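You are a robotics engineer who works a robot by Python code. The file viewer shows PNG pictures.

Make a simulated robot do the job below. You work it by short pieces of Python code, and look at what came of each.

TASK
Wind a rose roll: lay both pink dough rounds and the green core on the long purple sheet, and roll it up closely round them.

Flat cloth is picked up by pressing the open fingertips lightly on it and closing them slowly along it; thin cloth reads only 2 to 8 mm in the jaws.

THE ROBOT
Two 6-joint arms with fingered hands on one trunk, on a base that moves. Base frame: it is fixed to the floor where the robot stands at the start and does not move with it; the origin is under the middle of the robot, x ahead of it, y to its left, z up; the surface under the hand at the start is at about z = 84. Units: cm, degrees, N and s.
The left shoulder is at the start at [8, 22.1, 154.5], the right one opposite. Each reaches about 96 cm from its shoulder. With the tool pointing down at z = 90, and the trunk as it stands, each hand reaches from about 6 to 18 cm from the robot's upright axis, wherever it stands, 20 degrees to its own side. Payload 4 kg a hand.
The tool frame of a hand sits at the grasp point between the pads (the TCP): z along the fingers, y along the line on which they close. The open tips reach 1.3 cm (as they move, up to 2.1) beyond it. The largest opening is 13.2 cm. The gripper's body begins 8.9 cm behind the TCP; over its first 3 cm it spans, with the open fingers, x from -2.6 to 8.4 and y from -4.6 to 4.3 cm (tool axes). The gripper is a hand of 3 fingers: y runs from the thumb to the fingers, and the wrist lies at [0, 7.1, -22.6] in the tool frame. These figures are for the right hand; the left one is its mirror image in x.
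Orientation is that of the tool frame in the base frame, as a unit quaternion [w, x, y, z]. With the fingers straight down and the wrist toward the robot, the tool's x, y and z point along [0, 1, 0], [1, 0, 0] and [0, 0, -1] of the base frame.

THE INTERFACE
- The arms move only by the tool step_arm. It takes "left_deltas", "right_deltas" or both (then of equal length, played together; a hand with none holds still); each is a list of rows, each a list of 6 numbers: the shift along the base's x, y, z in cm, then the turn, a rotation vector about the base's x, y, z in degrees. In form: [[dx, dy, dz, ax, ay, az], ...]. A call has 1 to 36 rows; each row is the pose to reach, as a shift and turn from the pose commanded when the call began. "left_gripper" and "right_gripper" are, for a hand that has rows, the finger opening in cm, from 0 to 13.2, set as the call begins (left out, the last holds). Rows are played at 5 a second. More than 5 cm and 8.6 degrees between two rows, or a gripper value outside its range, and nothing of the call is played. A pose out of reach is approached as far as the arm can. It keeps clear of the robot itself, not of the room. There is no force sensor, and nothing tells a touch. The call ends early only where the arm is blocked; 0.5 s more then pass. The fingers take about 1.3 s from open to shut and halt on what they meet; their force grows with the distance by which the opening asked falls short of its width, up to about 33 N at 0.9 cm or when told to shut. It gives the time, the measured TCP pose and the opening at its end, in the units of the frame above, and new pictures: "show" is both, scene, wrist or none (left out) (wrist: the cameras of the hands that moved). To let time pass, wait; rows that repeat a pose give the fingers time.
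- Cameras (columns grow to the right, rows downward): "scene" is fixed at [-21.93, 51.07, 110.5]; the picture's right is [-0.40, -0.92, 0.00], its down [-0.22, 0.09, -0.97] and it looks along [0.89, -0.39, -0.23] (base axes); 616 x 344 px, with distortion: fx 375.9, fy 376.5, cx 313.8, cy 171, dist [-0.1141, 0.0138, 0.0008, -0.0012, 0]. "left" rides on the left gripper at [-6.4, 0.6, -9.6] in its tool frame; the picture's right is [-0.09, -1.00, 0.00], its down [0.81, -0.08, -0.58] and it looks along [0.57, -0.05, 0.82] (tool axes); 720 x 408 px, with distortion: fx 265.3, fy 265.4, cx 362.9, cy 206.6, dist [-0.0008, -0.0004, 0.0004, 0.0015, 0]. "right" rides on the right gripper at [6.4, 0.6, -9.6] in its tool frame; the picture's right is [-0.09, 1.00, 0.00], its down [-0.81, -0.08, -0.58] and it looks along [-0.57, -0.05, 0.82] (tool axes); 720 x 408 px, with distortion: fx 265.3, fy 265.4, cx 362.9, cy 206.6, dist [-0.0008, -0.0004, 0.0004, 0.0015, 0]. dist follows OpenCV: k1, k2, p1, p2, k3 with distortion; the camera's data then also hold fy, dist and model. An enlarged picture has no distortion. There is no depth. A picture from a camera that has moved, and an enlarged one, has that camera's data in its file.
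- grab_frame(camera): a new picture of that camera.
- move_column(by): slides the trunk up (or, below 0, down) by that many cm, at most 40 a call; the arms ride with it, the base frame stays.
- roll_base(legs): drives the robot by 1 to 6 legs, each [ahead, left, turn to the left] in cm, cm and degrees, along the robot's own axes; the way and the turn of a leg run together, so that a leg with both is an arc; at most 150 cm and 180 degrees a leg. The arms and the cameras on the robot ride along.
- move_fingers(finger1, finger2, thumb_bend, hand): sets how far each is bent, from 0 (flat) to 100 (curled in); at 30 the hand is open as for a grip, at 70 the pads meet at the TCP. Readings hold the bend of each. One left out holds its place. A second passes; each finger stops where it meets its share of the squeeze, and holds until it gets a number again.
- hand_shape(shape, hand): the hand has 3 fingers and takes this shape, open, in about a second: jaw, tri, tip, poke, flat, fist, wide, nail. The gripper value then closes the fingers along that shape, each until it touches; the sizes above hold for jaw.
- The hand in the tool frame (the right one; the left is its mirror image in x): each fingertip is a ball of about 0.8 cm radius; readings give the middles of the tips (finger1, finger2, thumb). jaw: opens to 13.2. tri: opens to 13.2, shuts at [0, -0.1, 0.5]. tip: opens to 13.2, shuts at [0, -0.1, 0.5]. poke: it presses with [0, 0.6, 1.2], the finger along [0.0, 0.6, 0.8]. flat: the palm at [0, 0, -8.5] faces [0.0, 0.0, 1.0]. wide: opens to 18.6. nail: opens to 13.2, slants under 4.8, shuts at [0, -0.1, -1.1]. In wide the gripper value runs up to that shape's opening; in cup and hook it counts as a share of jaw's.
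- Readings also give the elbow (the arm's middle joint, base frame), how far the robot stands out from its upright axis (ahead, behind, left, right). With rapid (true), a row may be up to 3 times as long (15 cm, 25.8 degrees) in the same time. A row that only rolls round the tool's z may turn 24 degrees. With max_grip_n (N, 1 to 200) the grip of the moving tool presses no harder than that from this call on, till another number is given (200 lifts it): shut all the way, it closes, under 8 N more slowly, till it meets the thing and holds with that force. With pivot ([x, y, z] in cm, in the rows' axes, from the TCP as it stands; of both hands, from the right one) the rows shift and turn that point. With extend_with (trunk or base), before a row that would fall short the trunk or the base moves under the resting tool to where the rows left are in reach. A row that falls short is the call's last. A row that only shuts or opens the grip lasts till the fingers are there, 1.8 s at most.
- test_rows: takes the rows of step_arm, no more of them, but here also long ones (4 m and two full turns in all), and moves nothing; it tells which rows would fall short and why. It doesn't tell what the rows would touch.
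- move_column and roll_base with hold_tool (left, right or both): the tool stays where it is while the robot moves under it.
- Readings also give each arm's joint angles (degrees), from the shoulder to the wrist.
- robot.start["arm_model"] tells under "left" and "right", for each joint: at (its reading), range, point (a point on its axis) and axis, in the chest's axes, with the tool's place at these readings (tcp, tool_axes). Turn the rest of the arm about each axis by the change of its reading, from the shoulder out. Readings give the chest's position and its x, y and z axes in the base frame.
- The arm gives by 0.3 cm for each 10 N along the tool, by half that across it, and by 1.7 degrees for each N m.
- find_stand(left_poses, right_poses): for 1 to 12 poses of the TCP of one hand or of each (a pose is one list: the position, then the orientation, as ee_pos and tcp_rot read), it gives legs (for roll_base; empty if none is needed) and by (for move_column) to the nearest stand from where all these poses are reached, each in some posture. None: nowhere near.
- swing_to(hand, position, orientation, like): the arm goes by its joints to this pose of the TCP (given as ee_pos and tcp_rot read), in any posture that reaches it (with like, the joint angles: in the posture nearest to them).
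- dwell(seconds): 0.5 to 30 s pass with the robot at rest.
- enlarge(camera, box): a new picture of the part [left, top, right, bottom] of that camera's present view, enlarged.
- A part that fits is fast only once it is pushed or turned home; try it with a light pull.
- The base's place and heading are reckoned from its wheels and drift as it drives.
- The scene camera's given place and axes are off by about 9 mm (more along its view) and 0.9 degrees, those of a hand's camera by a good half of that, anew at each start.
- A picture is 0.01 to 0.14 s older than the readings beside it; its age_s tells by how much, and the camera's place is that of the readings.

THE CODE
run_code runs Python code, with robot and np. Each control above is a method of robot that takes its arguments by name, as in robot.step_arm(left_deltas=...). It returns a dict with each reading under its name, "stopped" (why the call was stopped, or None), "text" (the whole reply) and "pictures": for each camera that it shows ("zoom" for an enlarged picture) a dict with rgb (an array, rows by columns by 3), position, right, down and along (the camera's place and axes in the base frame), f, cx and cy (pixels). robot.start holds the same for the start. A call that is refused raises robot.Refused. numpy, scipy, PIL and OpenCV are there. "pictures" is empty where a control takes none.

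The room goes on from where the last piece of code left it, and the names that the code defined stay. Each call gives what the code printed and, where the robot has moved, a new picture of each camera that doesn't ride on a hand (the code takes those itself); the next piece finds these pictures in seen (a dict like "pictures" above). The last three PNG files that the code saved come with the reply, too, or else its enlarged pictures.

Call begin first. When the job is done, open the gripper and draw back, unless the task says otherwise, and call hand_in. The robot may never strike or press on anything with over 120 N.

Request:
begin()

```text
The code runs in /workdir/runs/start0.
t: 0.0
left_ee_pos: [72.87, 22.22, 104.75]
left_tcp_rot: [0.175, 0.685, 0.686, 0.174]
left_finger_gap: 13.17
left_shape: jaw
left_bend: [30.0, 30.0, 30.0]
left_fingertips: [[-1.18, 7.3, 0.45], [1.13, 7.47, 0.51], [0.05, -7.52, 0.49]]
left_joint angles: [0.0, 36.6, 0.0, 62.3, 0.0, -110.0, 0.1]
left_elbow: [33.56, 21.9, 127.01]
right_ee_pos: [65.46, -4.1, 104.31]
right_tcp_rot: [-0.001, 0.707, 0.707, -0.001]
right_finger_gap: 13.18
right_shape: jaw
right_bend: [30.0, 30.0, 30.0]
right_fingertips: [[1.29, 7.38, 0.58], [-1.14, 7.33, 0.52], [0.03, -7.46, 0.34]]
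right_joint angles: [-15.7, 59.2, 0.0, 18.0, 11.1, -115.5, 17.0]
right_elbow: [41.01, -12.86, 138.62]
trunk travel left (down, up): [-79.8, 4.2]
robot x, y, heading: [-0.05, -0.22, 0.0]
stands out: [80.7, 29.0, 29.3, 30.8]
chest position: [0.63, 0.07, 154.57]
chest axes: [[1.0, 0.0, -0.0039], [0.0, 1.0, -0.0006], [0.0039, 0.0006, 1.0]]
at 0 s; pictures: scene
```

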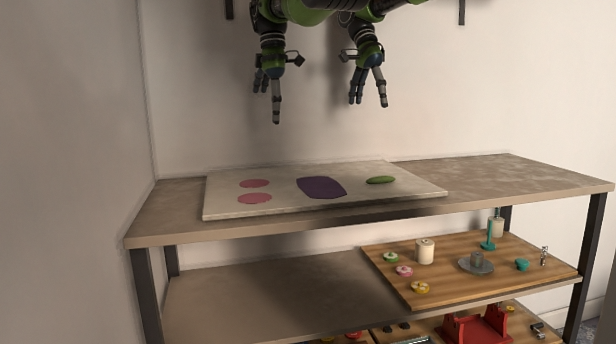

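```python
from PIL import Image
import numpy as np, time
def save(p,name): Image.fromarray(p['rgb']).save(name)
r=robot.enlarge(camera='scene',box=[190,130,460,240]); Z0=r['pictures']['zoom']; save(Z0,'z.png')
l=robot.grab_frame(camera='left'); rr=robot.grab_frame(camera='right')
L0=l['pictures']['left'];R0=rr['pictures']['right']
save(L0,'l.png');save(R0,'r.png')
for p in (Z0,L0,R0): print({k:v for k,v in p.items() if k!='rgb'})
print(robot.start.keys()); print(robot.start['arm_model'])
```

```text
{'position': array([-21.93,  51.07, 110.5 ]), 'right': array([-0.4008, -0.9161,  0.    ]), 'down': array([-0.2151,  0.0941, -0.9721]), 'along': array([ 0.8905, -0.3896, -0.2348]), 'f': 841.1, 'cx': 281.1, 'cy': 141.2, 'age_s': 0.052}
{'position': array([ 68.92,  15.83, 113.39]), 'right': array([-0.8744, -0.0948, -0.4759]), 'down': array([-0.3426,  0.8149,  0.4673]), 'along': array([ 0.3436,  0.5717, -0.7451]), 'f': 265.3, 'cx': 362.9, 'cy': 206.6, 'fy': 265.4, 'dist': array([-0.0008, -0.0004,  0.0004,  0.0015,  0.    ]), 'model': 'radial', 'age_s': 0.022}
{'position': array([ 66.33,   2.5 , 114.09]), 'right': array([ 0.9957, -0.0923, -0.0018]), 'down': array([-0.0744, -0.8137,  0.5765]), 'along': array([-0.0547, -0.5739, -0.8171]), 'f': 265.3, 'cx': 362.9, 'cy': 206.6, 'fy': 265.4, 'dist': array([-0.0008, -0.0004,  0.0004,  0.0015,  0.    ]), 'model': 'radial', 'age_s': 0.048}
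dict_keys(['stopped', 'text', 't', 'left_ee_pos', 'left_tcp_rot', 'left_finger_gap', 'left_shape', 'left_bend', 'left_fingertips', 'left_joint angles', 'left_elbow', 'right_ee_pos', 'right_tcp_rot', 'right_finger_gap', 'right_shape', 'right_bend', 'right_fingertips', 'right_joint angles', 'right_elbow', 'trunk travel left (down, up)', 'robot x, y, heading', 'stands out', 'chest position', 'chest axes', 'pictures', 'arm_model'])
{'left': {'at': [0.01, 36.56, 0.0, 62.27, 0.04, -110.02, 0.12], 'range': [[-107.0, 107.0], [-66.0, 124.0], [0.0, 0.0], [2.0, 147.0], [-164.0, 164.0], [-115.0, 115.0], [-172.0, 172.0]], 'point': [[7.36, 21.99, 10.42], [7.4, 22.0, 0.06], [14.14, 22.0, -8.96], [32.89, 22.02, -27.71], [44.3, 22.02, -29.73], [67.27, 22.02, -26.07], [65.93, 22.02, -32.95]], 'axis': [[-0.0039, -0.0006, 1.0], [0.0002, -1.0, -0.0006], [0.0, 0.0, 0.0], [0.0002, -1.0, -0.0006], [-0.9876, -0.0001, -0.1573], [0.0, -1.0, 0.0001], [0.1902, 0.0001, 0.9817]], 'slides': [False, False, False, False, False, False, False], 'tcp': [72.03, 22.04, -49.23], 'tool_axes': [[-0.002, 1.0, 0.0003], [0.8743, 0.0016, 0.4853], [0.4853, 0.0012, -0.8743]]}, 'right': {'at': [-15.73, 59.16, 0.0, 17.99, 11.09, -115.54, 17.03], 'range': [[-107.0, 107.0], [-66.0, 124.0], [0.0, 0.0], [2.0, 147.0], [-164.0, 164.0], [-115.0, 115.0], [-172.0, 172.0]], 'point': [[7.36, -22.17, 10.39], [7.4, -22.17, 0.03], [16.72, -19.55, -5.7], [40.33, -12.91, -15.8], [49.81, -10.24, -21.9], [71.65, -4.09, -26.98], [67.19, -4.09, -32.37]], 'axis': [[0.0039, 0.0006, -1.0], [0.2711, -0.9626, 0.0005], [0.0, 0.0, 0.0], [0.2711, -0.9626, 0.0005], [0.9393, 0.2644, -0.2186], [0.2255, -0.9561, -0.1872], [-0.6382, 0.0002, -0.7699]], 'slides': [False, False, False, False, False, False, False], 'tcp': [64.72, -4.08, -49.58], 'tool_axes':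 [[-0.0001, 1.0, 0.0003], [1.0, 0.0001, 0.0059], [0.0059, 0.0003, -1.0]]}}
at 0 s; pictures: z.png, l.png, r.png
```

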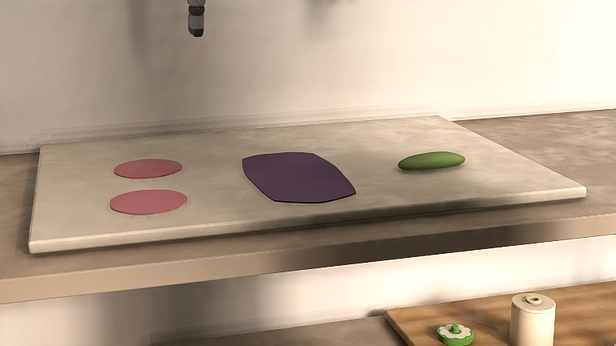

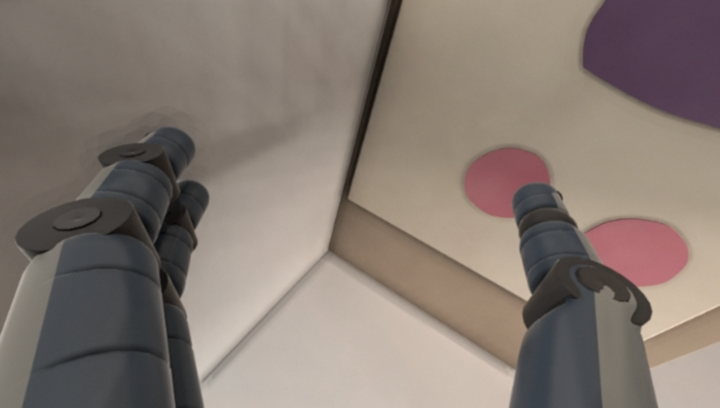

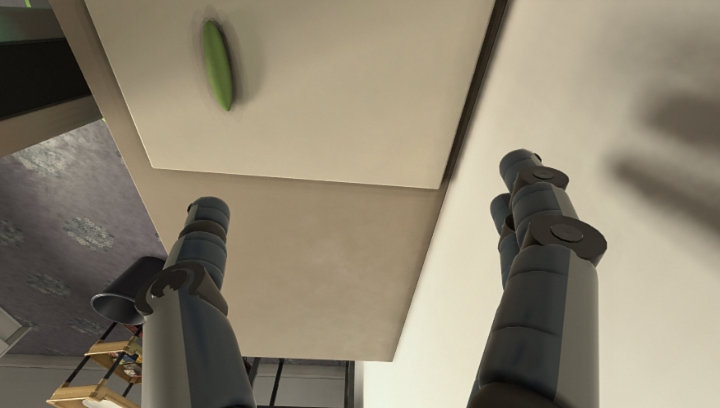

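```python
import cv2
from scipy.spatial.transform import Rotation as Rot
def ray(p,u,v):
    K=np.array([[p['f'],0,p['cx']],[0,p.get('fy',p['f']),p['cy']],[0,0,1.]])
    d=p.get('dist',None)
    if d is None: d=np.zeros(5)
    xy=cv2.undistortPoints(np.array([[[u,v]]],float),K,np.array(d,float))[0,0]
    r=xy[0]*np.array(p['right'])+xy[1]*np.array(p['down'])+np.array(p['along'])
    return r/np.linalg.norm(r)
def hit(p,u,v,z=84.):
    r=ray(p,u,v);o=np.array(p['position']);return o+r*(z-o[2])/r[2]
def proj(p,X):
    X=np.atleast_2d(X).astype(float)-np.array(p['position'])
    c=np.stack([X@p['right'],X@p['down'],X@p['along']],1)
    K=np.array([[p['f'],0,p['cx']],[0,p.get('fy',p['f']),p['cy']],[0,0,1.]])
    d=p.get('dist',None)
    if d is None: d=np.zeros(5)
    return cv2.projectPoints(c,np.zeros(3),np.zeros(3),K,np.array(d,float))[0][:,0]
def tri(obs):
    A=np.zeros((3,3));b=np.zeros(3)
    for p,u,v in obs:
        r=ray(p,u,v);M=np.eye(3)-np.outer(r,r);A+=M;b+=M@np.array(p['position'])
    return np.linalg.solve(A,b)
np.set_printoptions(precision=2,suppress=True,linewidth=150)
for n,uv in dict(p1=(148,168),p2=(148,201),core=(431,160),c1=(398,165),c2=(465,158),s1=(243,159),s2=(313,153),s3=(356,193),s4=(275,202),b1=(29,241),b2=(586,187),b3=(438,116),b4=(40,145)).items(): print(n,hit(Z0,*uv))
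for n,uv in dict(p1=(507,182),p2=(636,252),s=(583,66),b=(348,199)).items(): print('L',n,hit(L0,*uv))
for n,uv in dict(c1=(210,20),c2=(228,111),b2=(153,167),b3=(440,189)).items(): print('R',n,hit(R0,*uv))
print(tri([(Z0,148,168),(L0,507,182)]),tri([(Z0,148,201),(L0,636,252)]),tri([(Z0,586,187),(R0,153,167)]),tri([(Z0,438,116),(R0,440,189)]),tri([(Z0,40,145),(L0,348,199)]))
```

```text
p1 [72.5  26.98 84.  ]
p2 [59.91 30.32 84.  ]
core [62.19 -5.83 84.  ]
c1 [61.79 -0.88 84.  ]
c2 [ 61.31 -10.23  84.  ]
s1 [71.89 15.15 84.  ]
s2 [71.11  5.95 84.  ]
s3 [53.75  9.22 84.  ]
s4 [54.33 18.4  84.  ]
b1 [52.63 43.21 84.  ]
b2 [ 45.62 -14.92  84.  ]
b3 [ 84.   -21.51  84.  ]
b4 [89.35 37.05 84.  ]
L p1 [66.15 28.32 84.  ]
L p2 [53.34 31.45 84.  ]
L s [64.71 17.14 84.  ]
L b [85.09 38.07 84.  ]
R c1 [52.08  3.82 84.  ]
R c2 [50.59 -4.34 84.  ]
R b2 [ 38.48 -10.13  84.  ]
R b3 [ 74.74 -16.72  84.  ]
[66.42 28.12 85.52] [54.27 31.2  85.6 ] [40.2  -9.44 86.04] [ 74.1  -14.92  86.53] [84.64 37.52 85.  ]
at 0 s; pictures: none, as the robot has not moved
```

```python
S=dict(robot.start)
def upd(r):
    for k,v in r.items():
        if k not in('pictures','text'): S[k]=v
    return r
def q2R(q): return Rot.from_quat([q[1],q[2],q[3],q[0]])
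def R2q(R):
    q=R.as_quat(); return [float(q[3]),float(q[0]),float(q[1]),float(q[2])]
DOWN=Rot.from_matrix(np.array([[0,1,0],[1,0,0],[0,0,-1.]]).T)
def ori(yaw=0,pitch=0,roll=0):
    # pitch>0: fingers point forward (along heading); yaw about base z
    return Rot.from_euler('z',yaw,degrees=True)*Rot.from_euler('y',-pitch,degrees=True)*Rot.from_euler('x',roll,degrees=True)*DOWN
print(ori(0,29).as_matrix(), q2R(S['left_tcp_rot']).as_matrix())
for nm,poses in dict(
  down=[list(p)+R2q(ori(-11)) for p in ([54,31,86],[66,28,86],[50,13,86],[65,10,86],[58,20,100])],
  tilt=[list(p)+R2q(ori(-11,20)) for p in ([54,31,86],[66,28,86],[50,13,86],[65,10,86],[58,20,100])],
  flip=[list(p)+R2q(ori(169)) for p in ([54,31,86],[66,28,86],[50,13,86],[65,10,86],[58,20,100])],
  side=[list(p)+R2q(ori(79)) for p in ([54,31,86],[66,28,86],[50,13,86],[65,10,86],[58,20,100])],
  side2=[list(p)+R2q(ori(-101)) for p in ([54,31,86],[66,28,86],[50,13,86],[65,10,86],[58,20,100])]).items():
    r=robot.find_stand(left_poses=poses); print(nm,r['text'])
```

```text
[[ 0.    0.87  0.48]
 [ 1.    0.    0.  ]
 [ 0.    0.48 -0.87]] [[-0.    0.88  0.48]
 [ 1.    0.   -0.  ]
 [-0.    0.48 -0.88]]
down legs: None
by: None
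tilt legs: None
by: None
flip legs: [[0.0, -7.5, 0.0]]
by: -20.0
side legs: [[7.5, 15.0, 0.0], [0.0, 0.0, -15.0]]
by: -10.0
side2 legs: [[0.0, 0.0, -30.0]]
by: -10.0
at 0 s; pictures: scene
```

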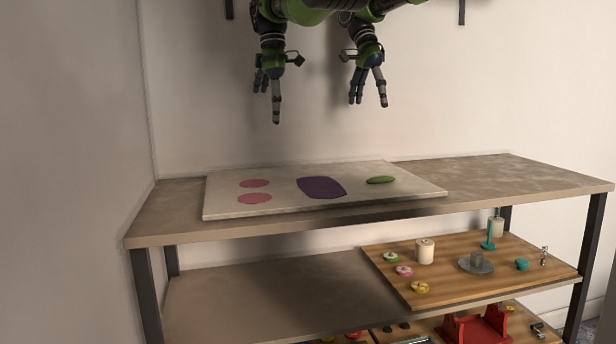

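```python
from scipy.optimize import least_squares
AM=robot.start['arm_model']
def fk(h,q,chest=None,full=False):
    m=AM[h]; R=np.eye(3); t=np.zeros(3); pts=[]
    for i in range(7):
        a=np.array(m['axis'][i]); p=np.array(m['point'][i])
        pts.append(R@p+t)
        if np.linalg.norm(a)<.5: continue
        Ri=Rot.from_rotvec(a/np.linalg.norm(a)*np.radians(q[i]-m['at'][i])).as_matrix()
        ti=p-Ri@p
        t=R@ti+t; R=R@Ri
    c=np.array(S['chest position'] if chest is None else chest); A=np.array(S['chest axes']).T
    P=c+A@(R@np.array(m['tcp'])+t); Q=A@R@np.array(m['tool_axes']).T
    if full: return P,Q,[c+A@p for p in pts]
    return P,Q
idx=[0,1,3,4,5,6]
def ik(h,pos,R,chest=None,seeds=None,n=12):
    rg=np.array(AM[h]['range'])[idx]; out=[]
    rs=np.random.RandomState(0)
    if seeds is None: seeds=[np.array(S[h+'_joint angles'])[idx]]+[rs.uniform(rg[:,0],rg[:,1]) for _ in range(n)]
    Rm=R.as_matrix()
    def f(x):
        q=np.zeros(7);q[idx]=x;P,Q=fk(h,q,chest)
        return np.r_[P-pos,Rot.from_matrix(Q@Rm.T).as_rotvec()*30]
    for s in seeds:
        s=np.array(s,float); s=s[idx] if len(s)==7 else s
        r=least_squares(f,np.clip(s,rg[:,0]+.1,rg[:,1]-.1),bounds=(rg[:,0],rg[:,1]),max_nfev=60)
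        if r.cost<.01:
            q=np.zeros(7);q[idx]=r.x
            if not any(np.abs(q-o).max()<3 for o in out): out.append(q)
    return out
print(fk('left',S['left_joint angles'],full=True))
t0=time.time()
for dz in (0,-20,-35):
  ch=np.array(S['chest position'])+[0,0,dz]
  for nm,o in dict(down=ori(-11),t30=ori(-11,30),t50=ori(-11,50),flip=ori(169),side=ori(79),side2=ori(-101)).items():
    print(dz,nm,[np.round(q).tolist() for q in ik('left',np.array([56,20,86.]),o,ch,n=6)])
print(time.time()-t0)
```

```text
(array([ 72.52,  22.08, 105.11]), array([[-0.  ,  0.88,  0.48],
       [ 1.  ,  0.  ,  0.  ],
       [ 0.  ,  0.48, -0.88]]), [array([  8.03,  22.07, 164.95]), array([  8.03,  22.07, 154.59]), array([ 14.74,  22.06, 145.55]), array([ 33.43,  22.07, 126.74]), array([ 44.84,  22.07, 124.69]), array([ 67.82,  22.06, 128.28]), array([ 66.46,  22.06, 121.41])])
0 down [[-4.0, 39.0, 0.0, 24.0, -5.0, -102.0, -7.0]]
0 t30 [[-1.0, 9.0, 0.0, 72.0, -2.0, -91.0, -9.0]]
0 t50 [[1.0, -1.0, 0.0, 79.0, 2.0, -68.0, -12.0]]
0 flip [[-1.0, 6.0, 0.0, 75.0, 10.0, -42.0, 165.0]]
0 side [[6.0, 22.0, 0.0, 53.0, 38.0, -89.0, 68.0], [6.0, 22.0, 0.0, 53.0, -142.0, 89.0, -112.0]]
0 side2 [[-11.0, 18.0, 0.0, 59.0, -41.0, -80.0, -82.0], [-11.0, 18.0, 0.0, 59.0, 139.0, 80.0, 98.0]]
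-20 down []
-20 t30 []
-20 t50 [[1.0, -2.0, 0.0, 114.0, 2.0, -102.0, -11.0]]
-20 flip [[-1.0, 7.0, 0.0, 107.0, 7.0, -75.0, 171.0]]
-20 side []
-20 side2 [[-11.0, 16.0, 0.0, 95.0, -42.0, -106.0, -104.0], [-11.0, 16.0, 0.0, 95.0, 138.0, 106.0, 76.0]]
-35 down []
-35 t30 []
-35 t50 []
-35 flip []
-35 side []
-35 side2 []
12.430377721786499
at 0 s; pictures: none, as the robot has not moved
```

```python
CMD={h:[np.array(S[h+'_ee_pos']),q2R(S[h+'_tcp_rot'])] for h in('left','right')}
def resync(h): CMD[h]=[np.array(S[h+'_ee_pos']),q2R(S[h+'_tcp_rot'])]
def mkrows(h,wps):
    p0,R0=CMD[h]
    return [[float(x) for x in np.r_[np.array(p)-p0,np.degrees((R*R0.inv()).as_rotvec())]] for p,R in wps]
def interp(p0,R0,p1,R1,step=3.,astep=6.,n=None):
    p1=np.array(p1,float);rv=(R1*R0.inv()).as_rotvec()
    if n is None: n=max(1,int(np.ceil(max(np.linalg.norm(p1-p0)/step,np.degrees(np.linalg.norm(rv))/astep))))
    return [(p0+(p1-p0)*k/n,Rot.from_rotvec(rv*k/n)*R0) for k in range(1,n+1)]
def play(left=None,right=None,lg=None,rg=None,**kw):
    W={h:w for h,w in(('left',left),('right',right)) if w}
    n=max(len(w) for w in W.values())
    for h in W: W[h]=list(W[h])+[W[h][-1]]*(n-len(W[h]))
    for i in range(0,n,36):
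        a=dict(kw)
        for h in W: a[h+'_deltas']=mkrows(h,W[h][i:i+36])
        if i==0:
            if lg is not None: a['left_gripper']=float(lg)
            if rg is not None: a['right_gripper']=float(rg)
        r=upd(robot.step_arm(**a))
        bad=r['stopped']
        for h in W:
            CMD[h]=[np.array(W[h][i:i+36][-1][0],float),W[h][i:i+36][-1][1]]
            e=np.array(S[h+'_ee_pos'])-CMD[h][0]
            if np.linalg.norm(e)>1.0: print('OFF',h,e); bad=bad or 'off'
        if bad:
            print('STOP',r['text']); 
            for h in W: resync(h)
            raise RuntimeError('stopped')
    return r
def go(h,p=None,R=None,g=None,step=3.,astep=6.,hold=0,**kw):
    p=CMD[h][0] if p is None else np.array(p,float); R=CMD[h][1] if R is None else R
    w=interp(*CMD[h],p,R,step,astep); w+= [w[-1]]*hold
    return play(**{h:w,('lg' if h=='left' else 'rg'):g},**kw)
def test(h,p,R):
    return robot.test_rows(**{h+'_deltas':mkrows(h,[(np.array(p,float),R)])})['text']
def st(h):
    R=q2R(S[h+'_tcp_rot']);p=np.array(S[h+'_ee_pos'])
    print(h,'pos',p,'err',p-CMD[h][0],'rot err',np.degrees((R*CMD[h][1].inv()).as_rotvec()),'gap',S[h+'_finger_gap'],'bend',S[h+'_bend'],'q',S[h+'_joint angles'])
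def tips(h):
    R=q2R(S[h+'_tcp_rot']);p=np.array(S[h+'_ee_pos']); return R.apply(np.array(S[h+'_fingertips']))+p
PICS=[]
def pic(h,name=None):
    r=robot.grab_frame(camera=h); upd(r); p=r['pictures'][h]; p['cam']=h
    if h!='scene': p['tcp']=np.array(S[h+'_ee_pos']); p['R']=q2R(S[h+'_tcp_rot']); p['tips']=tips(h)
    PICS.append(p)
    if name: save(p,name)
    return p
print(test('right',[52,-16,104],ori(-11,10)));print(test('left',[56,8,103],ori(-11,15)))
go('right',[52,-18,106],ori(-11,10)); st('right')
go('left',[56,9,103],ori(-11,15)); st('left')
L1=pic('left','l.png');R1=pic('right','r.png')
```

```text
right hand would fall short: row 1 (row 1: joint 5 at its end (1 is at the shoulder); short by 17.9 cm and 15.0 degrees; no clear posture reaches the last pose from here; it does with the base 31.8 cm ahead and -31.8 to the left; it does with the tool turned by [-6.0, -29.0, 0.0] degrees about the base axes; with extend_with the robot looks for a place from which the rows are in reach)
right fingertips at the last pose, as now bent (base frame): [[59.1, -16.2, 105.1], [58.7, -18.6, 105.1], [44.5, -14.6, 102.6]]
left hand would fall short: row 1 (row 1: joint 5 at its end (1 is at the shoulder); short by 17.3 cm and 13.0 degrees; no clear posture reaches the last pose from here; it does with the base 45.0 cm ahead and 0.0 to the left; it does with the tool turned by [16.0, -25.0, 5.0] degrees about the base axes; with extend_with the robot looks for a place from which the rows are in reach)
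left fingertips at the last pose, as now bent (base frame): [[62.7, 5.3, 104.5], [63.2, 7.7, 104.5], [48.8, 9.2, 100.7]]
OFF right [13.5  13.89 -1.72]
STOP t: 0.6
left_ee_pos: [72.88, 22.24, 104.72]
left_tcp_rot: [0.174, 0.684, 0.687, 0.174]
left_finger_gap: 13.17
left_shape: jaw
left_bend: [30.0, 30.0, 30.0]
left_fingertips: [[-1.18, 7.3, 0.45], [1.13, 7.47, 0.51], [0.05, -7.52, 0.49]]
left_joint angles: [0.0, 36.6, 0.0, 62.1, 0.1, -110.0, 0.1]
left_elbow: [33.56, 21.9, 127.01]
right_ee_pos: [65.5, -4.11, 104.28]
right_tcp_rot: [0.0, 0.707, 0.707, -0.001]
right_finger_gap: 13.18
right_shape: jaw
right_bend: [30.0, 30.0, 30.0]
right_fingertips: [[1.29, 7.38, 0.58], [-1.14, 7.33, 0.52], [0.03, -7.46, 0.34]]
right_joint angles: [-15.7, 60.2, 0.0, 15.8, 11.0, -114.5, 16.8]
right_elbow: [41.07, -12.72, 139.3]
right hand out of reach, approached as far as the arm can: row 1 (row 1: joint 5 at its end (1 is at the shoulder); short by 2.7 cm and 2.0 degrees)
right joints allow a turn about the tool's z of: [0.0, 0.0]
trunk travel left (down, up): [-79.8, 4.2]
robot x, y, heading: [-0.05, -0.22, 0.0]
stands out: [80.7, 29.0, 29.4, 30.8]
chest position: [0.64, 0.07, 154.57]
chest axes: [[1.0, 0.0, -0.0039], [0.0, 1.0, -0.0006], [0.0039, 0.0006, 1.0]]
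Traceback (most recent call last):
  File "code5", line 51, in <module>
    go('right',[52,-18,106],ori(-11,10)); st('right')
    ~~^^^^^^^^^^^^^^^^^^^^^^^^^^^^^^^^^^
  File "code5", line 35, in go
    return play(**{h:w,('lg' if h=='left' else 'rg'):g},**kw)
  File "code5", line 30, in play
    raise RuntimeError('stopped')
RuntimeError: stopped
at 1 s; pictures: scene
```

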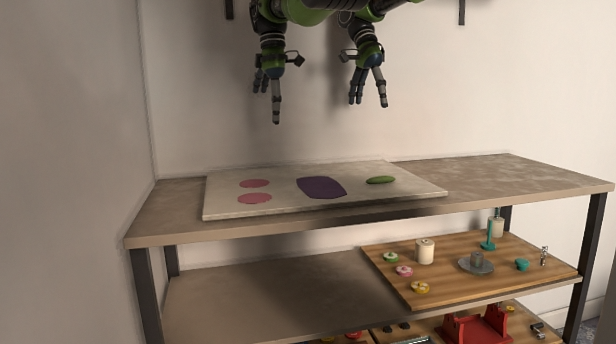

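```python
def _rod(a,th):
    K=np.array([[0,-a[2],a[1]],[a[2],0,-a[0]],[-a[1],a[0],0]]); return np.eye(3)+np.sin(th)*K+(1-np.cos(th))*K@K
_M={h:dict(ax=[np.array(a)/max(np.linalg.norm(a),1e-9) for a in AM[h]['axis']],pt=[np.array(p) for p in AM[h]['point']],at=np.array(AM[h]['at']),tcp=np.array(AM[h]['tcp']),T=Rot.from_matrix(np.array(AM[h]['tool_axes']).T).as_matrix(),rg=np.array(AM[h]['range'])) for h in AM if h in('left','right')}
def fkj(h,q):
    m=_M[h];R=np.eye(3);t=np.zeros(3);ps=[];ax=[]
    for i in idx:
        a=m['ax'][i];p=m['pt'][i];ps.append(R@p+t);ax.append(R@a)
        Ri=_rod(a,np.radians(q[i]-m['at'][i]));t=R@(p-Ri@p)+t;R=R@Ri
    P=R@m['tcp']+t;ps=np.array(ps);ax=np.array(ax)
    return P,R@m['T'],np.vstack([np.cross(ax,P-ps).T,ax.T*30]),ps
def ik1(h,pos,R,seed,dz=0,dxy=(0,0)):
    c=np.array(S['chest position'])+[dxy[0],dxy[1],dz];A=np.array(S['chest axes']).T
    pos=A.T@(np.array(pos,float)-c);Rm=A.T@R.as_matrix();q=np.array(seed,float);rg=_M[h]['rg']
    for it in range(60):
        P,Q,J,ps=fkj(h,q);e=np.r_[pos-P,cv2.Rodrigues(Rm@Q.T)[0].ravel()*30]
        if np.linalg.norm(e)<.02: break
        d=np.degrees(J.T@np.linalg.solve(J@J.T+np.eye(6)*1.,e));d*=min(1,25/np.abs(d).max());q[idx]+=d
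    else: return None
    q[idx]=(q[idx]+180)%360-180
    return q
def margin(h,q):
    rg=_M[h]['rg'];return min((q-rg[:,0])[idx].min(),(rg[:,1]-q)[idx].min())
def iks(h,pos,R,dz=0,dxy=(0,0)):
    out=[]
    for s in([0,20,0,60,0,-80,0],[0,20,0,60,0,-60,160],[0,20,0,60,0,-60,-160],[0,20,0,60,30,-80,80],[0,20,0,60,-30,-80,-80],[0,20,0,60,90,-60,0],[0,20,0,60,-90,-60,0]):
        q=ik1(h,pos,R,s,dz,dxy)
        if q is not None and q[3]>0 and abs(q[0])<110 and not any(np.abs(q-o).max()<3 for o in out): out.append(q)
    return sorted(out,key=lambda q:-margin(h,q))
def mg(h,pos,R,dz=0,dxy=(0,0)):
    o=iks(h,pos,R,dz,dxy); return round(margin(h,o[0])) if o else None
t0=time.time()
for dz in (4,):
  for nm,o in dict(down=ori(-11),t15=ori(-11,15),t30=ori(-11,30),t45=ori(-11,45),flip=ori(169),side=ori(79),side2=ori(-101)).items():
    print(dz,nm,[[mg('left',[x,y,z],o,dz) for x,y in ((48,15),(56,13),(66,11),(54,31),(66,28),(52,0))] for z in (86,92,102)])
print(time.time()-t0)
```

```text
4 down [[8, None, None, None, None, None], [-6, 7, None, 3, None, 9], [-23, -16, None, -16, None, -15]]
4 t15 [[15, 23, None, 22, None, 25], [4, 9, None, 9, None, 10], [-13, -9, 3, -8, 3, -7]]
4 t30 [[29, 32, None, 32, None, 33], [18, 21, 31, 21, 30, 21], [2, 4, 11, 4, 11, 4]]
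4 t45 [[48, 49, 34, 48, 35, 49], [37, 37, 43, 37, 42, 37], [21, 20, 24, 20, 24, 20]]
4 flip [[-6, -7, -7, 33, 21, 23], [-6, -8, -8, 27, 22, 17], [-7, -8, -8, 20, 15, 12]]
4 side [[31, 36, None, 28, None, 43], [22, 28, None, 16, None, 37], [9, 14, 24, 1, 16, 23]]
4 side2 [[32, 36, None, 48, None, 20], [24, 28, None, 39, 22, 21], [11, 14, 24, 26, 31, 6]]
7.0914342403411865
at 1 s; pictures: none, as the robot has not moved
```

```python
def okpath(h,wps,verbose=True):
    ok=True
    for i in range(0,len(wps),36):
        t=robot.test_rows(**{h+'_deltas':mkrows(h,wps[i:i+36])})['text']
        if 'fall short' in t and 'would fall short' in t:
            ok=False
            if verbose: print(t)
    return ok
def go(h,p=None,R=None,g=None,step=3.,astep=6.,hold=0,check=True,**kw):
    p=CMD[h][0] if p is None else np.array(p,float); R=CMD[h][1] if R is None else R
    w=interp(*CMD[h],p,R,step,astep)
    if check and not okpath(h,w): raise RuntimeError('unreachable')
    w+= [w[-1]]*hold
    return play(**{h:w,('lg' if h=='left' else 'rg'):g},**kw)
r=upd(robot.move_column(by=3.5)); print(r['text']); resync('left');resync('right')
go('right',[63,-6,105],ori(-5,30)); 
go('right',[56,-16,102],ori(-11,35)); st('right')
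go('left',[59,8,102],ori(-11,35)); st('left')
L1=pic('left','l.png');R1=pic('right','r.png')
```

```text
t: 1.8
left_ee_pos: [72.96, 22.25, 108.14]
left_tcp_rot: [0.174, 0.684, 0.687, 0.174]
left_finger_gap: 13.17
left_shape: jaw
left_bend: [30.0, 30.0, 30.0]
left_fingertips: [[-1.18, 7.3, 0.45], [1.13, 7.47, 0.51], [0.05, -7.52, 0.49]]
left_joint angles: [0.0, 36.5, 0.0, 62.5, 0.1, -110.3, 0.1]
left_elbow: [33.12, 21.91, 130.07]
right_ee_pos: [65.06, -4.04, 107.38]
right_tcp_rot: [-0.004, 0.706, 0.708, -0.006]
right_finger_gap: 13.18
right_shape: jaw
right_bend: [30.0, 30.0, 30.0]
right_fingertips: [[1.29, 7.38, 0.58], [-1.14, 7.33, 0.52], [0.03, -7.46, 0.34]]
right_joint angles: [-15.7, 58.7, 0.0, 18.0, 11.1, -115.8, 17.0]
right_elbow: [40.64, -12.81, 141.58]
trunk travel left (down, up): [-83.3, 0.7]
robot x, y, heading: [-0.07, -0.22, 0.0]
stands out: [80.8, 29.0, 29.3, 30.9]
chest position: [0.69, 0.19, 158.05]
chest axes: [[1.0, 0.0, -0.0047], [0.0, 1.0, -0.0005], [0.0047, 0.0005, 1.0]]
right hand would fall short: row 1, 2, 3, 4, 5, 6 (row 1: joint 5 at its end (1 is at the shoulder); short by 0.6 cm and 5.0 degrees; another posture of the arm reaches the last pose; with extend_with the robot looks for a place from which the rows are in reach)
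right fingertips at the last pose, as now bent (base frame): [[69.7, -5.5, 109.1], [69.5, -7.9, 109.1], [56.8, -5.6, 101.5]]
Traceback (most recent call last):
  File "code7", line 17, in <module>
    go('right',[63,-6,105],ori(-5,30));
    ~~^^^^^^^^^^^^^^^^^^^^^^^^^^^^^^^^
  File "code7", line 13, in go
    if check and not okpath(h,w): raise RuntimeError('unreachable')
                                  ^^^^^^^^^^^^^^^^^^^^^^^^^^^^^^^^^
RuntimeError: unreachable
at 2 s; pictures: scene
```

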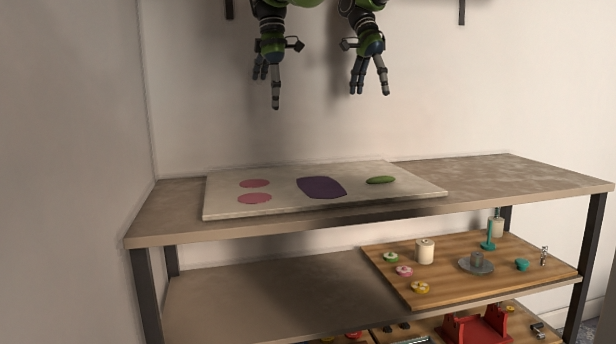

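```python
print(mg('right',[65,-4,102],CMD['right'][1]),mg('right',[63,-6,101],ori(-5,30)),mg('right',[56,-16,102],ori(-11,35)),mg('left',[59,8,102],ori(-11,35)))
go('right',[65.5,-4.5,102.5],ori(-1,4));st('right')
go('right',[64,-8,101],ori(-5,30)); 
go('right',[56,-16,102],ori(-11,35)); st('right')
go('left',[70,20,103],ori(-5,35))
go('left',[59,8,102],ori(-11,35)); st('left')
L1=pic('left','l.png');R1=pic('right','r.png')
```

```text
None 11 8 10
OFF right [0.22 0.1  1.73]
STOP t: 2.9
left_ee_pos: [72.91, 22.23, 108.14]
left_tcp_rot: [0.174, 0.685, 0.686, 0.173]
left_finger_gap: 13.17
left_shape: jaw
left_bend: [30.0, 30.0, 30.0]
left_fingertips: [[-1.18, 7.3, 0.45], [1.13, 7.47, 0.51], [0.05, -7.52, 0.49]]
left_joint angles: [0.0, 36.6, 0.0, 62.3, 0.1, -110.1, 0.1]
left_elbow: [33.1, 21.94, 129.89]
right_ee_pos: [65.72, -4.4, 104.23]
right_tcp_rot: [0.021, 0.713, 0.7, 0.023]
right_finger_gap: 13.18
right_shape: jaw
right_bend: [30.0, 30.0, 30.0]
right_fingertips: [[1.29, 7.38, 0.58], [-1.14, 7.33, 0.52], [0.03, -7.46, 0.34]]
right_joint angles: [-15.5, 56.8, 0.0, 17.0, 10.4, -108.7, 16.7]
right_elbow: [40.3, -13.01, 140.7]
right hand out of reach, approached as far as the arm can: row 2 (row 2: the arm is stretched; short by 1.4 cm and 1.0 degrees)
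right joints allow a turn about the tool's z of: [150.0, 0.0]
trunk travel left (down, up): [-83.3, 0.7]
robot x, y, heading: [-0.03, -0.22, 0.0]
stands out: [80.7, 29.0, 29.3, 30.8]
chest position: [0.51, -0.01, 157.97]
chest axes: [[1.0, 0.0, -0.0037], [0.0, 1.0, -0.0004], [0.0037, 0.0004, 1.0]]
Traceback (most recent call last):
  File "code8", line 3, in <module>
    go('right',[65.5,-4.5,102.5],ori(-1,4));st('right')
    ~~^^^^^^^^^^^^^^^^^^^^^^^^^^^^^^^^^^^^^
  File "code7", line 15, in go
    return play(**{h:w,('lg' if h=='left' else 'rg'):g},**kw)
  File "code5", line 30, in play
    raise RuntimeError('stopped')
RuntimeError: stopped
at 3 s; pictures: scene
```

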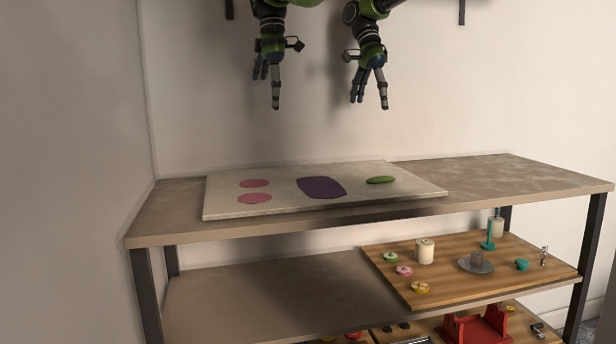

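```python
for h in _M: _M[h]['rg'][3,0]=17
def pathq(h,wps):
    q=np.array(S[h+'_joint angles']);out=[]
    for p,R in wps:
        q2=ik1(h,p,R,q)
        if q2 is None: out.append(None);continue
        q=q2;out.append(round(margin(h,q)))
    return out
w=interp(*CMD['right'],[64,-8,101],ori(-5,30));print(pathq('right',w)); print(robot.test_rows(right_deltas=mkrows('right',w))['text'])
go('right',[64,-8,101],ori(-5,30)); 
go('right',[56,-16,102],ori(-11,35)); st('right')
go('left',[70,20,103],ori(-5,35))
go('left',[59,8,102],ori(-11,35)); st('left')
L1=pic('left','l.png');R1=pic('right','r.png')
```

```text
[2, 2, 4, 7, 11]
every row is in reach
right fingertips at the last pose, as now bent (base frame): [[70.2, -7.6, 104.6], [70.0, -10.0, 104.6], [57.3, -7.7, 97.2]]
right pos [ 55.48 -16.09 102.33] err [-0.52 -0.09  0.33] rot err [ 0.08 -0.31  0.15] gap 13.18 bend [30.0, 30.0, 30.0] q [-10.4, 4.3, 0.0, 99.1, 1.8, -107.6, 21.9]
left pos [ 58.78   7.81 102.13] err [-0.22 -0.19  0.13] rot err [ 0.02 -0.07  0.11] gap 13.17 bend [30.0, 30.0, 30.0] q [-16.5, 11.2, 0.0, 90.1, 0.5, -106.1, 5.7]
at 10 s; pictures: scene, l.png, r.png
```

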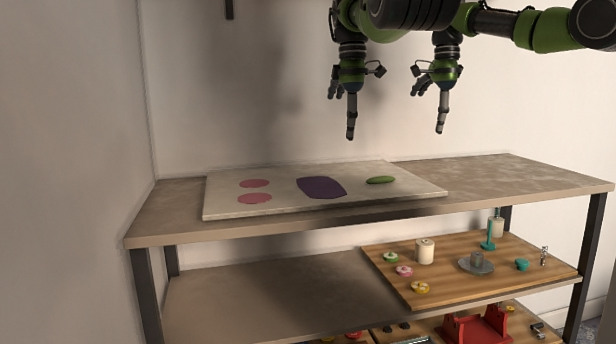

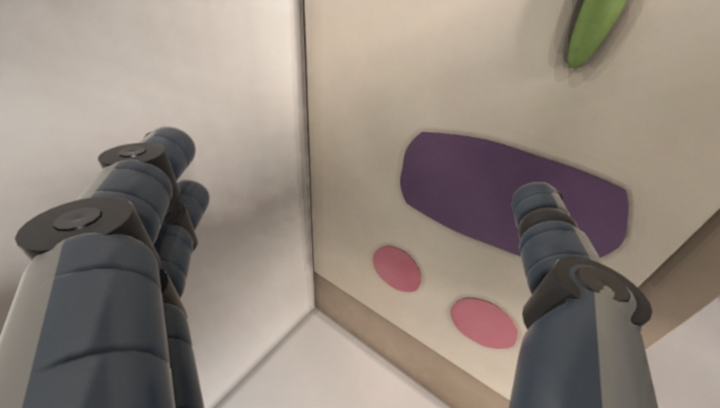

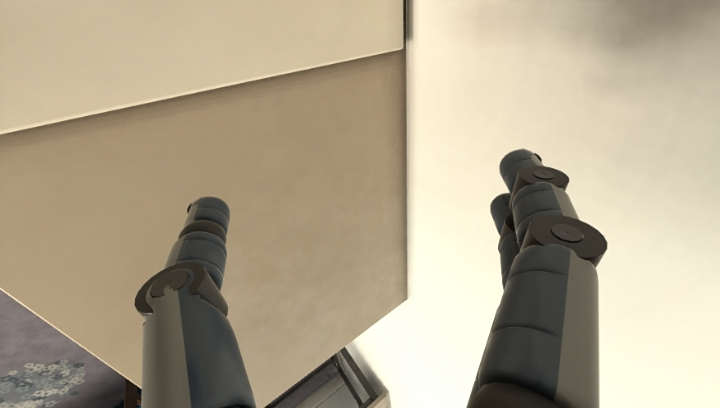

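```python
go('left',[54,12,100],ori(-11,28)); L2=pic('left','l2.png')
go('left',[60,24,99],ori(-11,25)); L3=pic('left','l3.png')
go('left',[50,23,97],ori(-11,22)); L4=pic('left','l4.png'); st('left')
```

```text
left pos [49.64 22.91 97.29] err [-0.36 -0.09  0.29] rot err [ 0.06 -0.55 -0.22] gap 13.17 bend [30.0, 30.0, 30.0] q [1.5, 1.9, 0.0, 94.9, -4.3, -113.7, -13.8]
at 15 s; pictures: scene, l2.png, l3.png, l4.png
```

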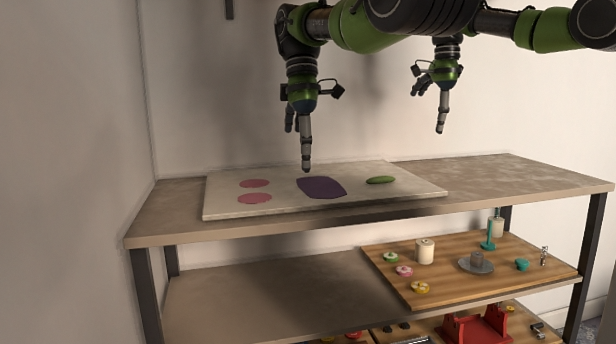

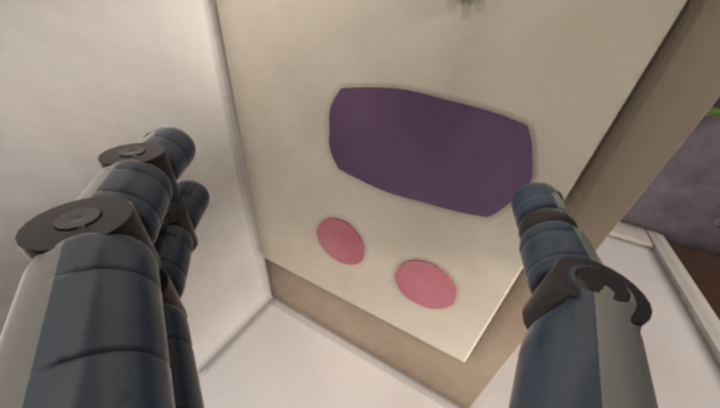

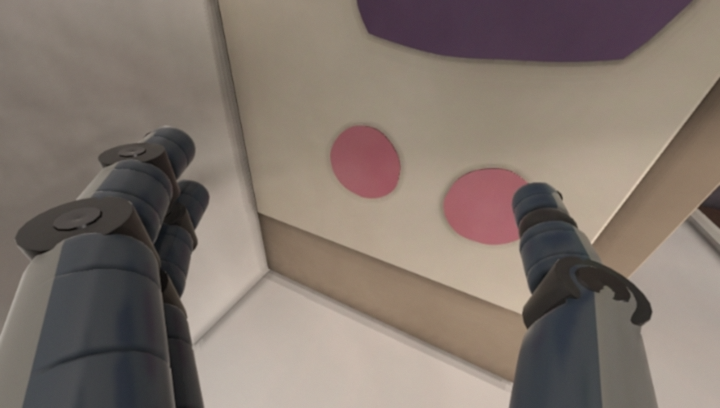

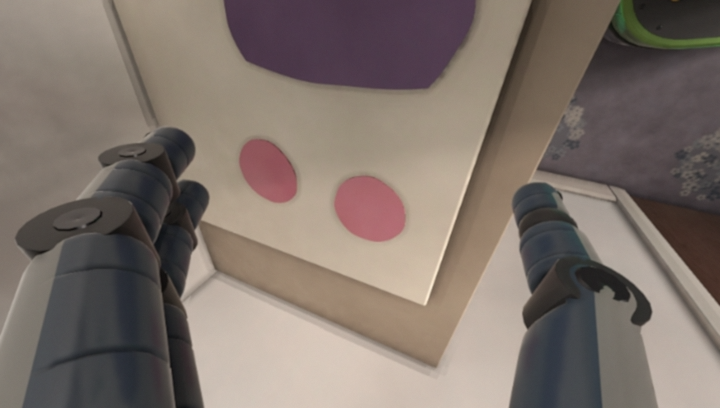

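```python
from scipy import ndimage as ndi
def masks(p):
    im=p['rgb'].astype(float);r,g,b=im[...,0],im[...,1],im[...,2]
    s=r+g+b+1
    pink=((r-g)/s>.13)&(r>b*1.2)&(b>g*0.98)&(r>90)
    pur=((b-g)/s>.06)&((r-g)/s>.05)&(r<b*1.2)
    grn=((g-b)/s>.14)&(g>r*1.02)
    return dict(pink=pink,pur=pur,grn=grn)
def conts(m,mina=150):
    cs,_=cv2.findContours(ndi.binary_opening(m).astype(np.uint8),cv2.RETR_EXTERNAL,cv2.CHAIN_APPROX_NONE)
    return [c[:,0].astype(float) for c in sorted(cs,key=lambda c:-cv2.contourArea(c)) if cv2.contourArea(c)>mina]
def hits(p,uv,z):
    K=np.array([[p['f'],0,p['cx']],[0,p.get('fy',p['f']),p['cy']],[0,0,1.]])
    d=p.get('dist',None); d=np.zeros(5) if d is None else np.array(d,float)
    xy=cv2.undistortPoints(np.array(uv,float)[:,None],K,d)[:,0]
    r=xy[:,:1]*p['right']+xy[:,1:]*p['down']+p['along'];o=np.array(p['position'])
    return o+r*((z-o[2])/r[:,2:])
def circ(P):
    A=np.c_[2*P[:,:2],np.ones(len(P))];x=np.linalg.lstsq(A,(P[:,:2]**2).sum(1),rcond=None)[0];return x[:2],np.sqrt(x[2]+x[0]**2+x[1]**2)
for z in (84,85,86):
  print('z',z)
  for n,p in dict(L0=L0,L1=L1,L2=L2,L3=L3,L4=L4).items():
    o=sorted([circ(hits(p,c,z)) for c in conts(masks(p)['pink'])[:2]],key=lambda a:a[0][0])
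    print(n,[(a.round(2).tolist(),round(b,2)) for a,b in o])
for n,o in dict(farL=[(L0,583,66),(L1,405,201),(L2,338,167),(L3,368,33),(L4,245,60)],nearL=[(L2,487,216),(L3,624,59),(L4,428,88)],bnl=[(L2,464,361),(L4,425,304)],bfl=[(L0,348,199),(L1,314,272),(L2,266,259),(L3,258,212)],farR=[(L1,421,132),(L2,341,88)],nearR=[(L1,628,191),(L2,528,126)]).items():
    X=tri(o);print(n,X,[ (proj(p,X)[0]-[u,v]).round(1).tolist() for p,u,v in o])
```

```text
z 84
L0 [([53.41, 31.42], np.float64(3.52)), ([66.69, 28.54], np.float64(3.58))]
L1 [([54.65, 33.21], np.float64(3.86)), ([67.15, 29.84], np.float64(3.81))]
L2 [([55.16, 33.11], np.float64(3.9)), ([67.8, 29.74], np.float64(3.86))]
L3 [([55.05, 32.0], np.float64(3.71)), ([67.27, 28.56], np.float64(3.96))]
L4 [([55.63, 32.29], np.float64(3.98)), ([68.41, 28.92], np.float64(3.95))]
z 85
L0 [([53.94, 30.89], np.float64(3.4)), ([66.76, 28.1], np.float64(3.46))]
L1 [([54.57, 32.05], np.float64(3.71)), ([66.6, 28.81], np.float64(3.67))]
L2 [([54.9, 32.04], np.float64(3.74)), ([67.03, 28.8], np.float64(3.7))]
L3 [([55.05, 31.43], np.float64(3.56)), ([66.77, 28.13], np.float64(3.79))]
L4 [([55.18, 31.6], np.float64(3.8)), ([67.38, 28.39], np.float64(3.78))]
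z 86
L0 [([54.47, 30.36], np.float64(3.28)), ([66.84, 27.67], np.float64(3.34))]
L1 [([54.5, 30.89], np.float64(3.57)), ([66.05, 27.78], np.float64(3.52))]
L2 [([54.63, 30.96], np.float64(3.58)), ([66.26, 27.85], np.float64(3.55))]
L3 [([55.05, 30.85], np.float64(3.4)), ([66.26, 27.7], np.float64(3.63))]
L4 [([54.72, 30.92], np.float64(3.62)), ([66.35, 27.85], np.float64(3.6))]
farL [64.95 17.05 85.97] [[0.6, 0.2], [-0.7, 0.2], [-0.1, -0.0], [-0.5, 0.8], [1.0, -1.1]]
nearL [49.19 19.84 86.24] [[0.1, 0.6], [-1.4, 0.3], [0.5, -1.0]]
bnl [48.76 42.3  86.13] [[0.2, -0.1], [-0.2, 0.1]]
bfl [83.92 36.92 85.7 ] [[1.3, 1.4], [-0.6, -0.8], [-1.1, -1.5], [1.0, 1.6]]
farR [63.    8.87 86.62] [[-0.1, 0.1], [0.0, -0.1]]
nearR [47.65 11.59 86.77] [[-0.7, 0.4], [0.5, -0.5]]
at 15 s; pictures: none, as the robot has not moved
```

```python
def ortho(p,z=86.1,x0=40,x1=80,y0=-5,y1=40,s=18,name=None,grid=5):
    # picture: up = +x, left = +y
    ys=np.arange(y1,y0,-1/s);xs=np.arange(x1,x0,-1/s);Y,X=np.meshgrid(ys,xs)
    uv=proj(p,np.c_[X.ravel(),Y.ravel(),np.full(X.size,z)]).reshape(X.shape+(2,)).astype(np.float32)
    im=cv2.remap(p['rgb'],uv[...,0],uv[...,1],cv2.INTER_CUBIC).copy()
    for x in range(int(np.ceil(x0/grid))*grid,int(x1)+1,grid):
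        r=int((x1-x)*s);cv2.line(im,(0,r),(im.shape[1],r),(0,255,255),1);cv2.putText(im,str(x),(2,r-2),0,.4,(255,255,0),1)
    for y in range(int(np.ceil(y0/grid))*grid,int(y1)+1,grid):
        c=int((y1-y)*s);cv2.line(im,(c,0),(c,im.shape[0]),(0,255,255),1);cv2.putText(im,str(y),(c+2,12),0,.4,(255,255,0),1)
    if name: Image.fromarray(im).save(name)
    return im
ortho(L2,name='o.png')
def zoom(cam,box,name=None):
    r=robot.enlarge(camera=cam,box=[int(b) for b in box]);p=r['pictures']['zoom']
    if name: save(p,name)
    return p
zoom('scene',[230,160,350,220],'z.png'); zoom('left',[320,0,500,110],'z2.png')
c=hits(L2,conts(masks(L2)['pur'])[0],86.2); print(cv2.minAreaRect(c[:,:2].astype(np.float32)))
```

```text
((55.91001892089844, 14.368623733520508), (9.765202522277832, 18.52572250366211), 80.66595458984375)
at 15 s; pictures: o.png, z.png, z2.png
```

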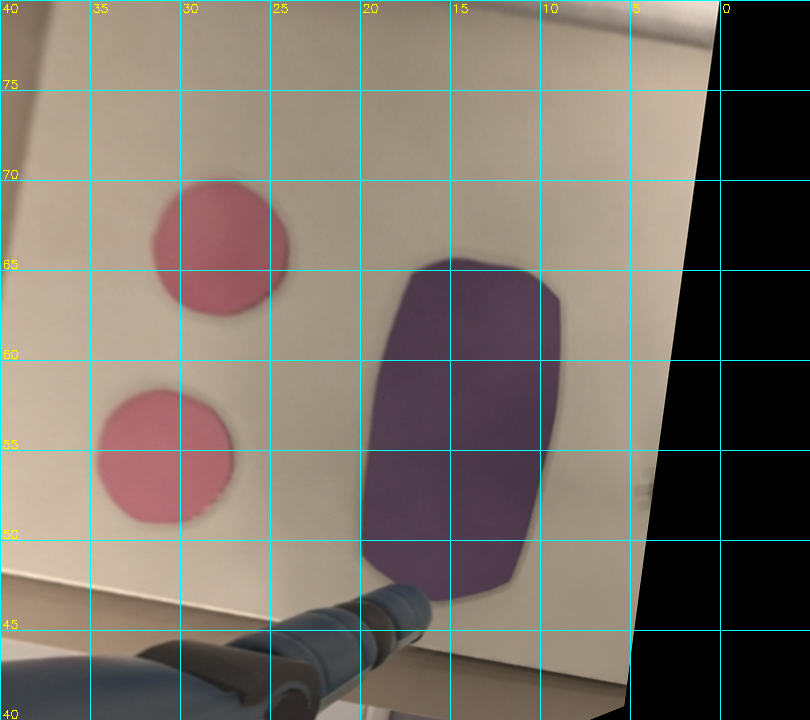

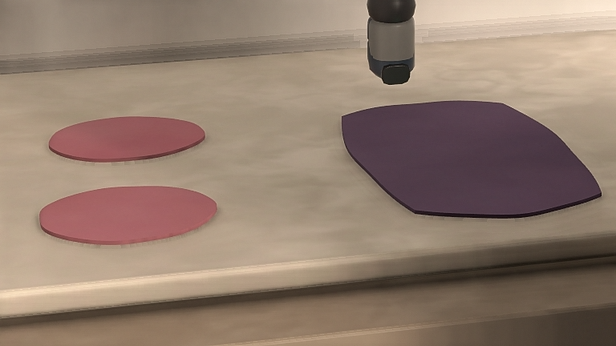

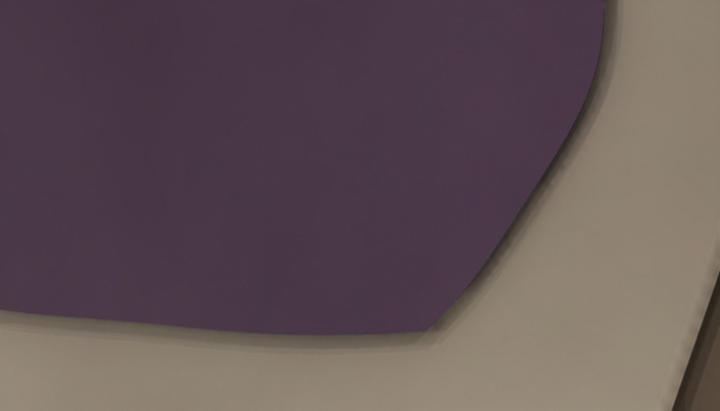

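```python
w=interp(*CMD['left'],[55,27,98],ori(-60,20));print(pathq('left',w))
go('left',[55,27,98],ori(-60,20))
w=interp(*CMD['left'],[55,29,96],ori(-99,0));print(pathq('left',w))
go('left',[55,29,96],ori(-99,0)); st('left')
L5=pic('left','l.png')
def grip(h,g,n=1,**kw):
    return play(**{h:[tuple(CMD[h])]*n,('lg' if h=='left' else 'rg'):g},**kw)
KIN={}
for shp in('jaw','tip','tri','nail'):
    upd(robot.hand_shape(shape=shp,hand='left'));KIN[shp]=[]
    for g in (10,8,6,5,4,3,2,1,0.5,0):
        grip('left',g,2);KIN[shp].append((g,S['left_finger_gap'],np.array(S['left_fingertips']),S['left_bend']))
        print(shp,g,S['left_finger_gap'],S['left_fingertips'],S['left_bend'])
    if shp in('jaw','nail'): pic('left',shp+'.png')
```

```text
[2, 2, 3, 4, 6, 7, 9, 11, 13]
[14, 16, 18, 21, 23, 25, 28, 31]
left pos [54.68 28.88 96.2 ] err [-0.32 -0.12  0.2 ] rot err [-0.2   0.36  0.05] gap 13.17 bend [30.0, 30.0, 30.0] q [-0.2, 11.5, 0.0, 79.6, -39.5, -85.4, -97.6]
jaw 10 9.94 [[-1.23, 5.57, 0.45], [1.18, 5.67, 0.54], [0.01, -5.92, 0.36]] [40.0, 40.0, 40.0]
jaw 8 7.89 [[-1.21, 4.72, 0.5], [1.2, 4.73, 0.55], [0.03, -4.74, 0.44]] [46.0, 46.0, 46.0]
jaw 6 5.97 [[-1.17, 3.89, 0.49], [1.22, 3.74, 0.49], [0.01, -3.97, 0.46]] [52.0, 52.0, 52.0]
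jaw 5 4.89 [[-1.2, 3.21, 0.55], [1.2, 3.23, 0.44], [-0.02, -3.49, 0.42]] [55.0, 55.0, 55.0]
jaw 4 3.91 [[-1.16, 2.83, 0.52], [1.24, 2.89, 0.55], [0.02, -2.78, 0.4]] [58.0, 58.0, 58.0]
jaw 3 3.06 [[-1.23, 2.32, 0.46], [1.21, 2.27, 0.5], [-0.05, -2.44, 0.39]] [61.0, 61.0, 61.0]
jaw 2 1.94 [[-1.19, 1.69, 0.48], [1.15, 1.65, 0.6], [0.0, -1.83, 0.37]] [65.0, 65.0, 64.0]
jaw 1 0.96 [[-1.18, 1.3, 0.59], [1.25, 1.28, 0.54], [-0.04, -1.4, 0.35]] [67.0, 67.0, 67.0]
jaw 0.5 0.54 [[-1.2, 1.05, 0.52], [1.13, 0.99, 0.48], [-0.02, -1.13, 0.41]] [69.0, 69.0, 69.0]
jaw 0 0.01 [[-1.19, 0.03, 0.2], [1.2, 0.04, 0.18], [-0.04, 0.26, -0.09]] [74.0, 74.0, 75.0]
tip 10 10.1 [[-1.24, 5.66, 0.56], [1.22, 5.69, 0.55], [-0.04, -5.93, 0.52]] [40.0, 40.0, 39.0]
tip 8 7.9 [[-1.25, 4.79, 0.51], [1.17, 4.75, 0.55], [-0.01, -4.85, 0.48]] [46.0, 46.0, 46.0]
tip 6 6.0 [[-1.27, 3.83, 0.46], [1.1, 3.8, 0.46], [-0.01, -3.9, 0.4]] [52.0, 52.0, 52.0]
tip 5 4.92 [[-1.15, 3.19, 0.46], [1.2, 3.16, 0.5], [-0.07, -3.39, 0.37]] [55.0, 55.0, 55.0]
tip 4 3.97 [[-1.25, 2.79, 0.51], [1.15, 2.77, 0.51], [-0.03, -2.72, 0.37]] [58.0, 58.0, 58.0]
tip 3 3.03 [[-1.2, 2.16, 0.48], [1.2, 2.15, 0.5], [-0.01, -2.36, 0.42]] [61.0, 61.0, 61.0]
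tip 2 2.01 [[-1.15, 1.73, 0.53], [1.23, 1.85, 0.53], [-0.03, -1.75, 0.45]] [64.0, 64.0, 64.0]
tip 1 1.01 [[-1.27, 1.23, 0.52], [1.16, 1.21, 0.44], [-0.04, -1.34, 0.41]] [68.0, 68.0, 67.0]
tip 0.5 0.49 [[-1.17, 1.12, 0.52], [1.17, 1.1, 0.46], [-0.06, -1.13, 0.37]] [68.0, 68.0, 69.0]
tip 0 0.02 [[-1.16, -0.07, 0.21], [1.23, -0.07, 0.23], [0.04, 0.36, -0.1]] [74.0, 74.0, 75.0]
tri 10 9.99 [[-1.24, 5.82, 0.51], [1.14, 5.82, 0.5], [0.04, -5.84, 0.36]] [40.0, 40.0, 40.0]
tri 8 7.88 [[-1.21, 4.77, 0.49], [1.17, 4.77, 0.5], [-0.01, -4.85, 0.44]] [46.0, 46.0, 46.0]
tri 6 5.99 [[-1.18, 3.94, 0.61], [1.19, 3.8, 0.66], [0.04, -3.84, 0.36]] [52.0, 52.0, 52.0]
tri 5 5.02 [[-1.14, 3.22, 0.52], [1.17, 3.2, 0.53], [0.06, -3.35, 0.34]] [55.0, 55.0, 55.0]
tri 4 3.99 [[-1.18, 2.73, 0.56], [1.23, 2.71, 0.45], [-0.03, -2.83, 0.39]] [59.0, 59.0, 58.0]
tri 3 2.93 [[-1.12, 2.21, 0.54], [1.21, 2.21, 0.55], [-0.07, -2.33, 0.39]] [61.0, 61.0, 61.0]
tri 2 1.98 [[-1.21, 1.85, 0.44], [1.11, 1.84, 0.49], [-0.01, -1.93, 0.47]] [64.0, 64.0, 64.0]
tri 1 0.93 [[-1.21, 1.32, 0.53], [1.23, 1.32, 0.46], [0.05, -1.29, 0.43]] [67.0, 67.0, 67.0]
tri 0.5 0.44 [[-1.26, 1.03, 0.46], [1.3, 0.96, 0.49], [0.0, -1.08, 0.41]] [69.0, 69.0, 69.0]
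tri 0 0.0 [[-1.24, -0.12, 0.21], [1.23, -0.1, 0.18], [0.03, 0.26, -0.08]] [74.0, 74.0, 76.0]
nail 10 10.05 [[-1.21, 5.79, 0.48], [1.2, 5.87, 0.57], [-0.01, -5.89, 0.33]] [40.0, 40.0, 39.0]
nail 8 7.92 [[-1.15, 4.8, 0.56], [1.24, 4.78, 0.53], [0.04, -4.88, 0.42]] [46.0, 46.0, 46.0]
nail 6 6.05 [[-1.23, 3.64, -0.22], [1.2, 3.73, -0.22], [0.0, -3.94, -0.43]] [54.0, 54.0, 48.0]
nail 5 4.97 [[-1.19, 3.31, -0.96], [1.18, 3.34, -0.98], [-0.07, -3.43, -1.18]] [58.0, 58.0, 48.0]
nail 4 3.95 [[-1.13, 2.77, -1.08], [1.19, 2.74, -1.12], [-0.03, -2.91, -1.12]] [62.0, 62.0, 48.0]
nail 3 3.01 [[-1.23, 2.29, -1.11], [1.22, 2.38, -1.12], [0.0, -2.25, -1.15]] [66.0, 66.0, 48.0]
nail 2 1.87 [[-1.12, 1.69, -1.16], [1.19, 1.61, -1.23], [0.01, -1.62, -1.29]] [71.0, 71.0, 50.0]
nail 1 0.87 [[-1.22, 0.94, -1.33], [1.13, 0.98, -1.36], [-0.01, -0.83, -1.49]] [74.0, 74.0, 56.0]
nail 0.5 0.46 [[-1.18, 0.87, -1.25], [1.25, 0.89, -1.18], [-0.04, -1.0, -1.44]] [74.0, 74.0, 57.0]
nail 0 0.0 [[-1.22, 0.11, -1.46], [1.22, 0.14, -1.35], [0.0, -0.02, -1.74]] [78.0, 78.0, 64.0]
at 72 s; pictures: scene, l.png, jaw.png, nail.png
```

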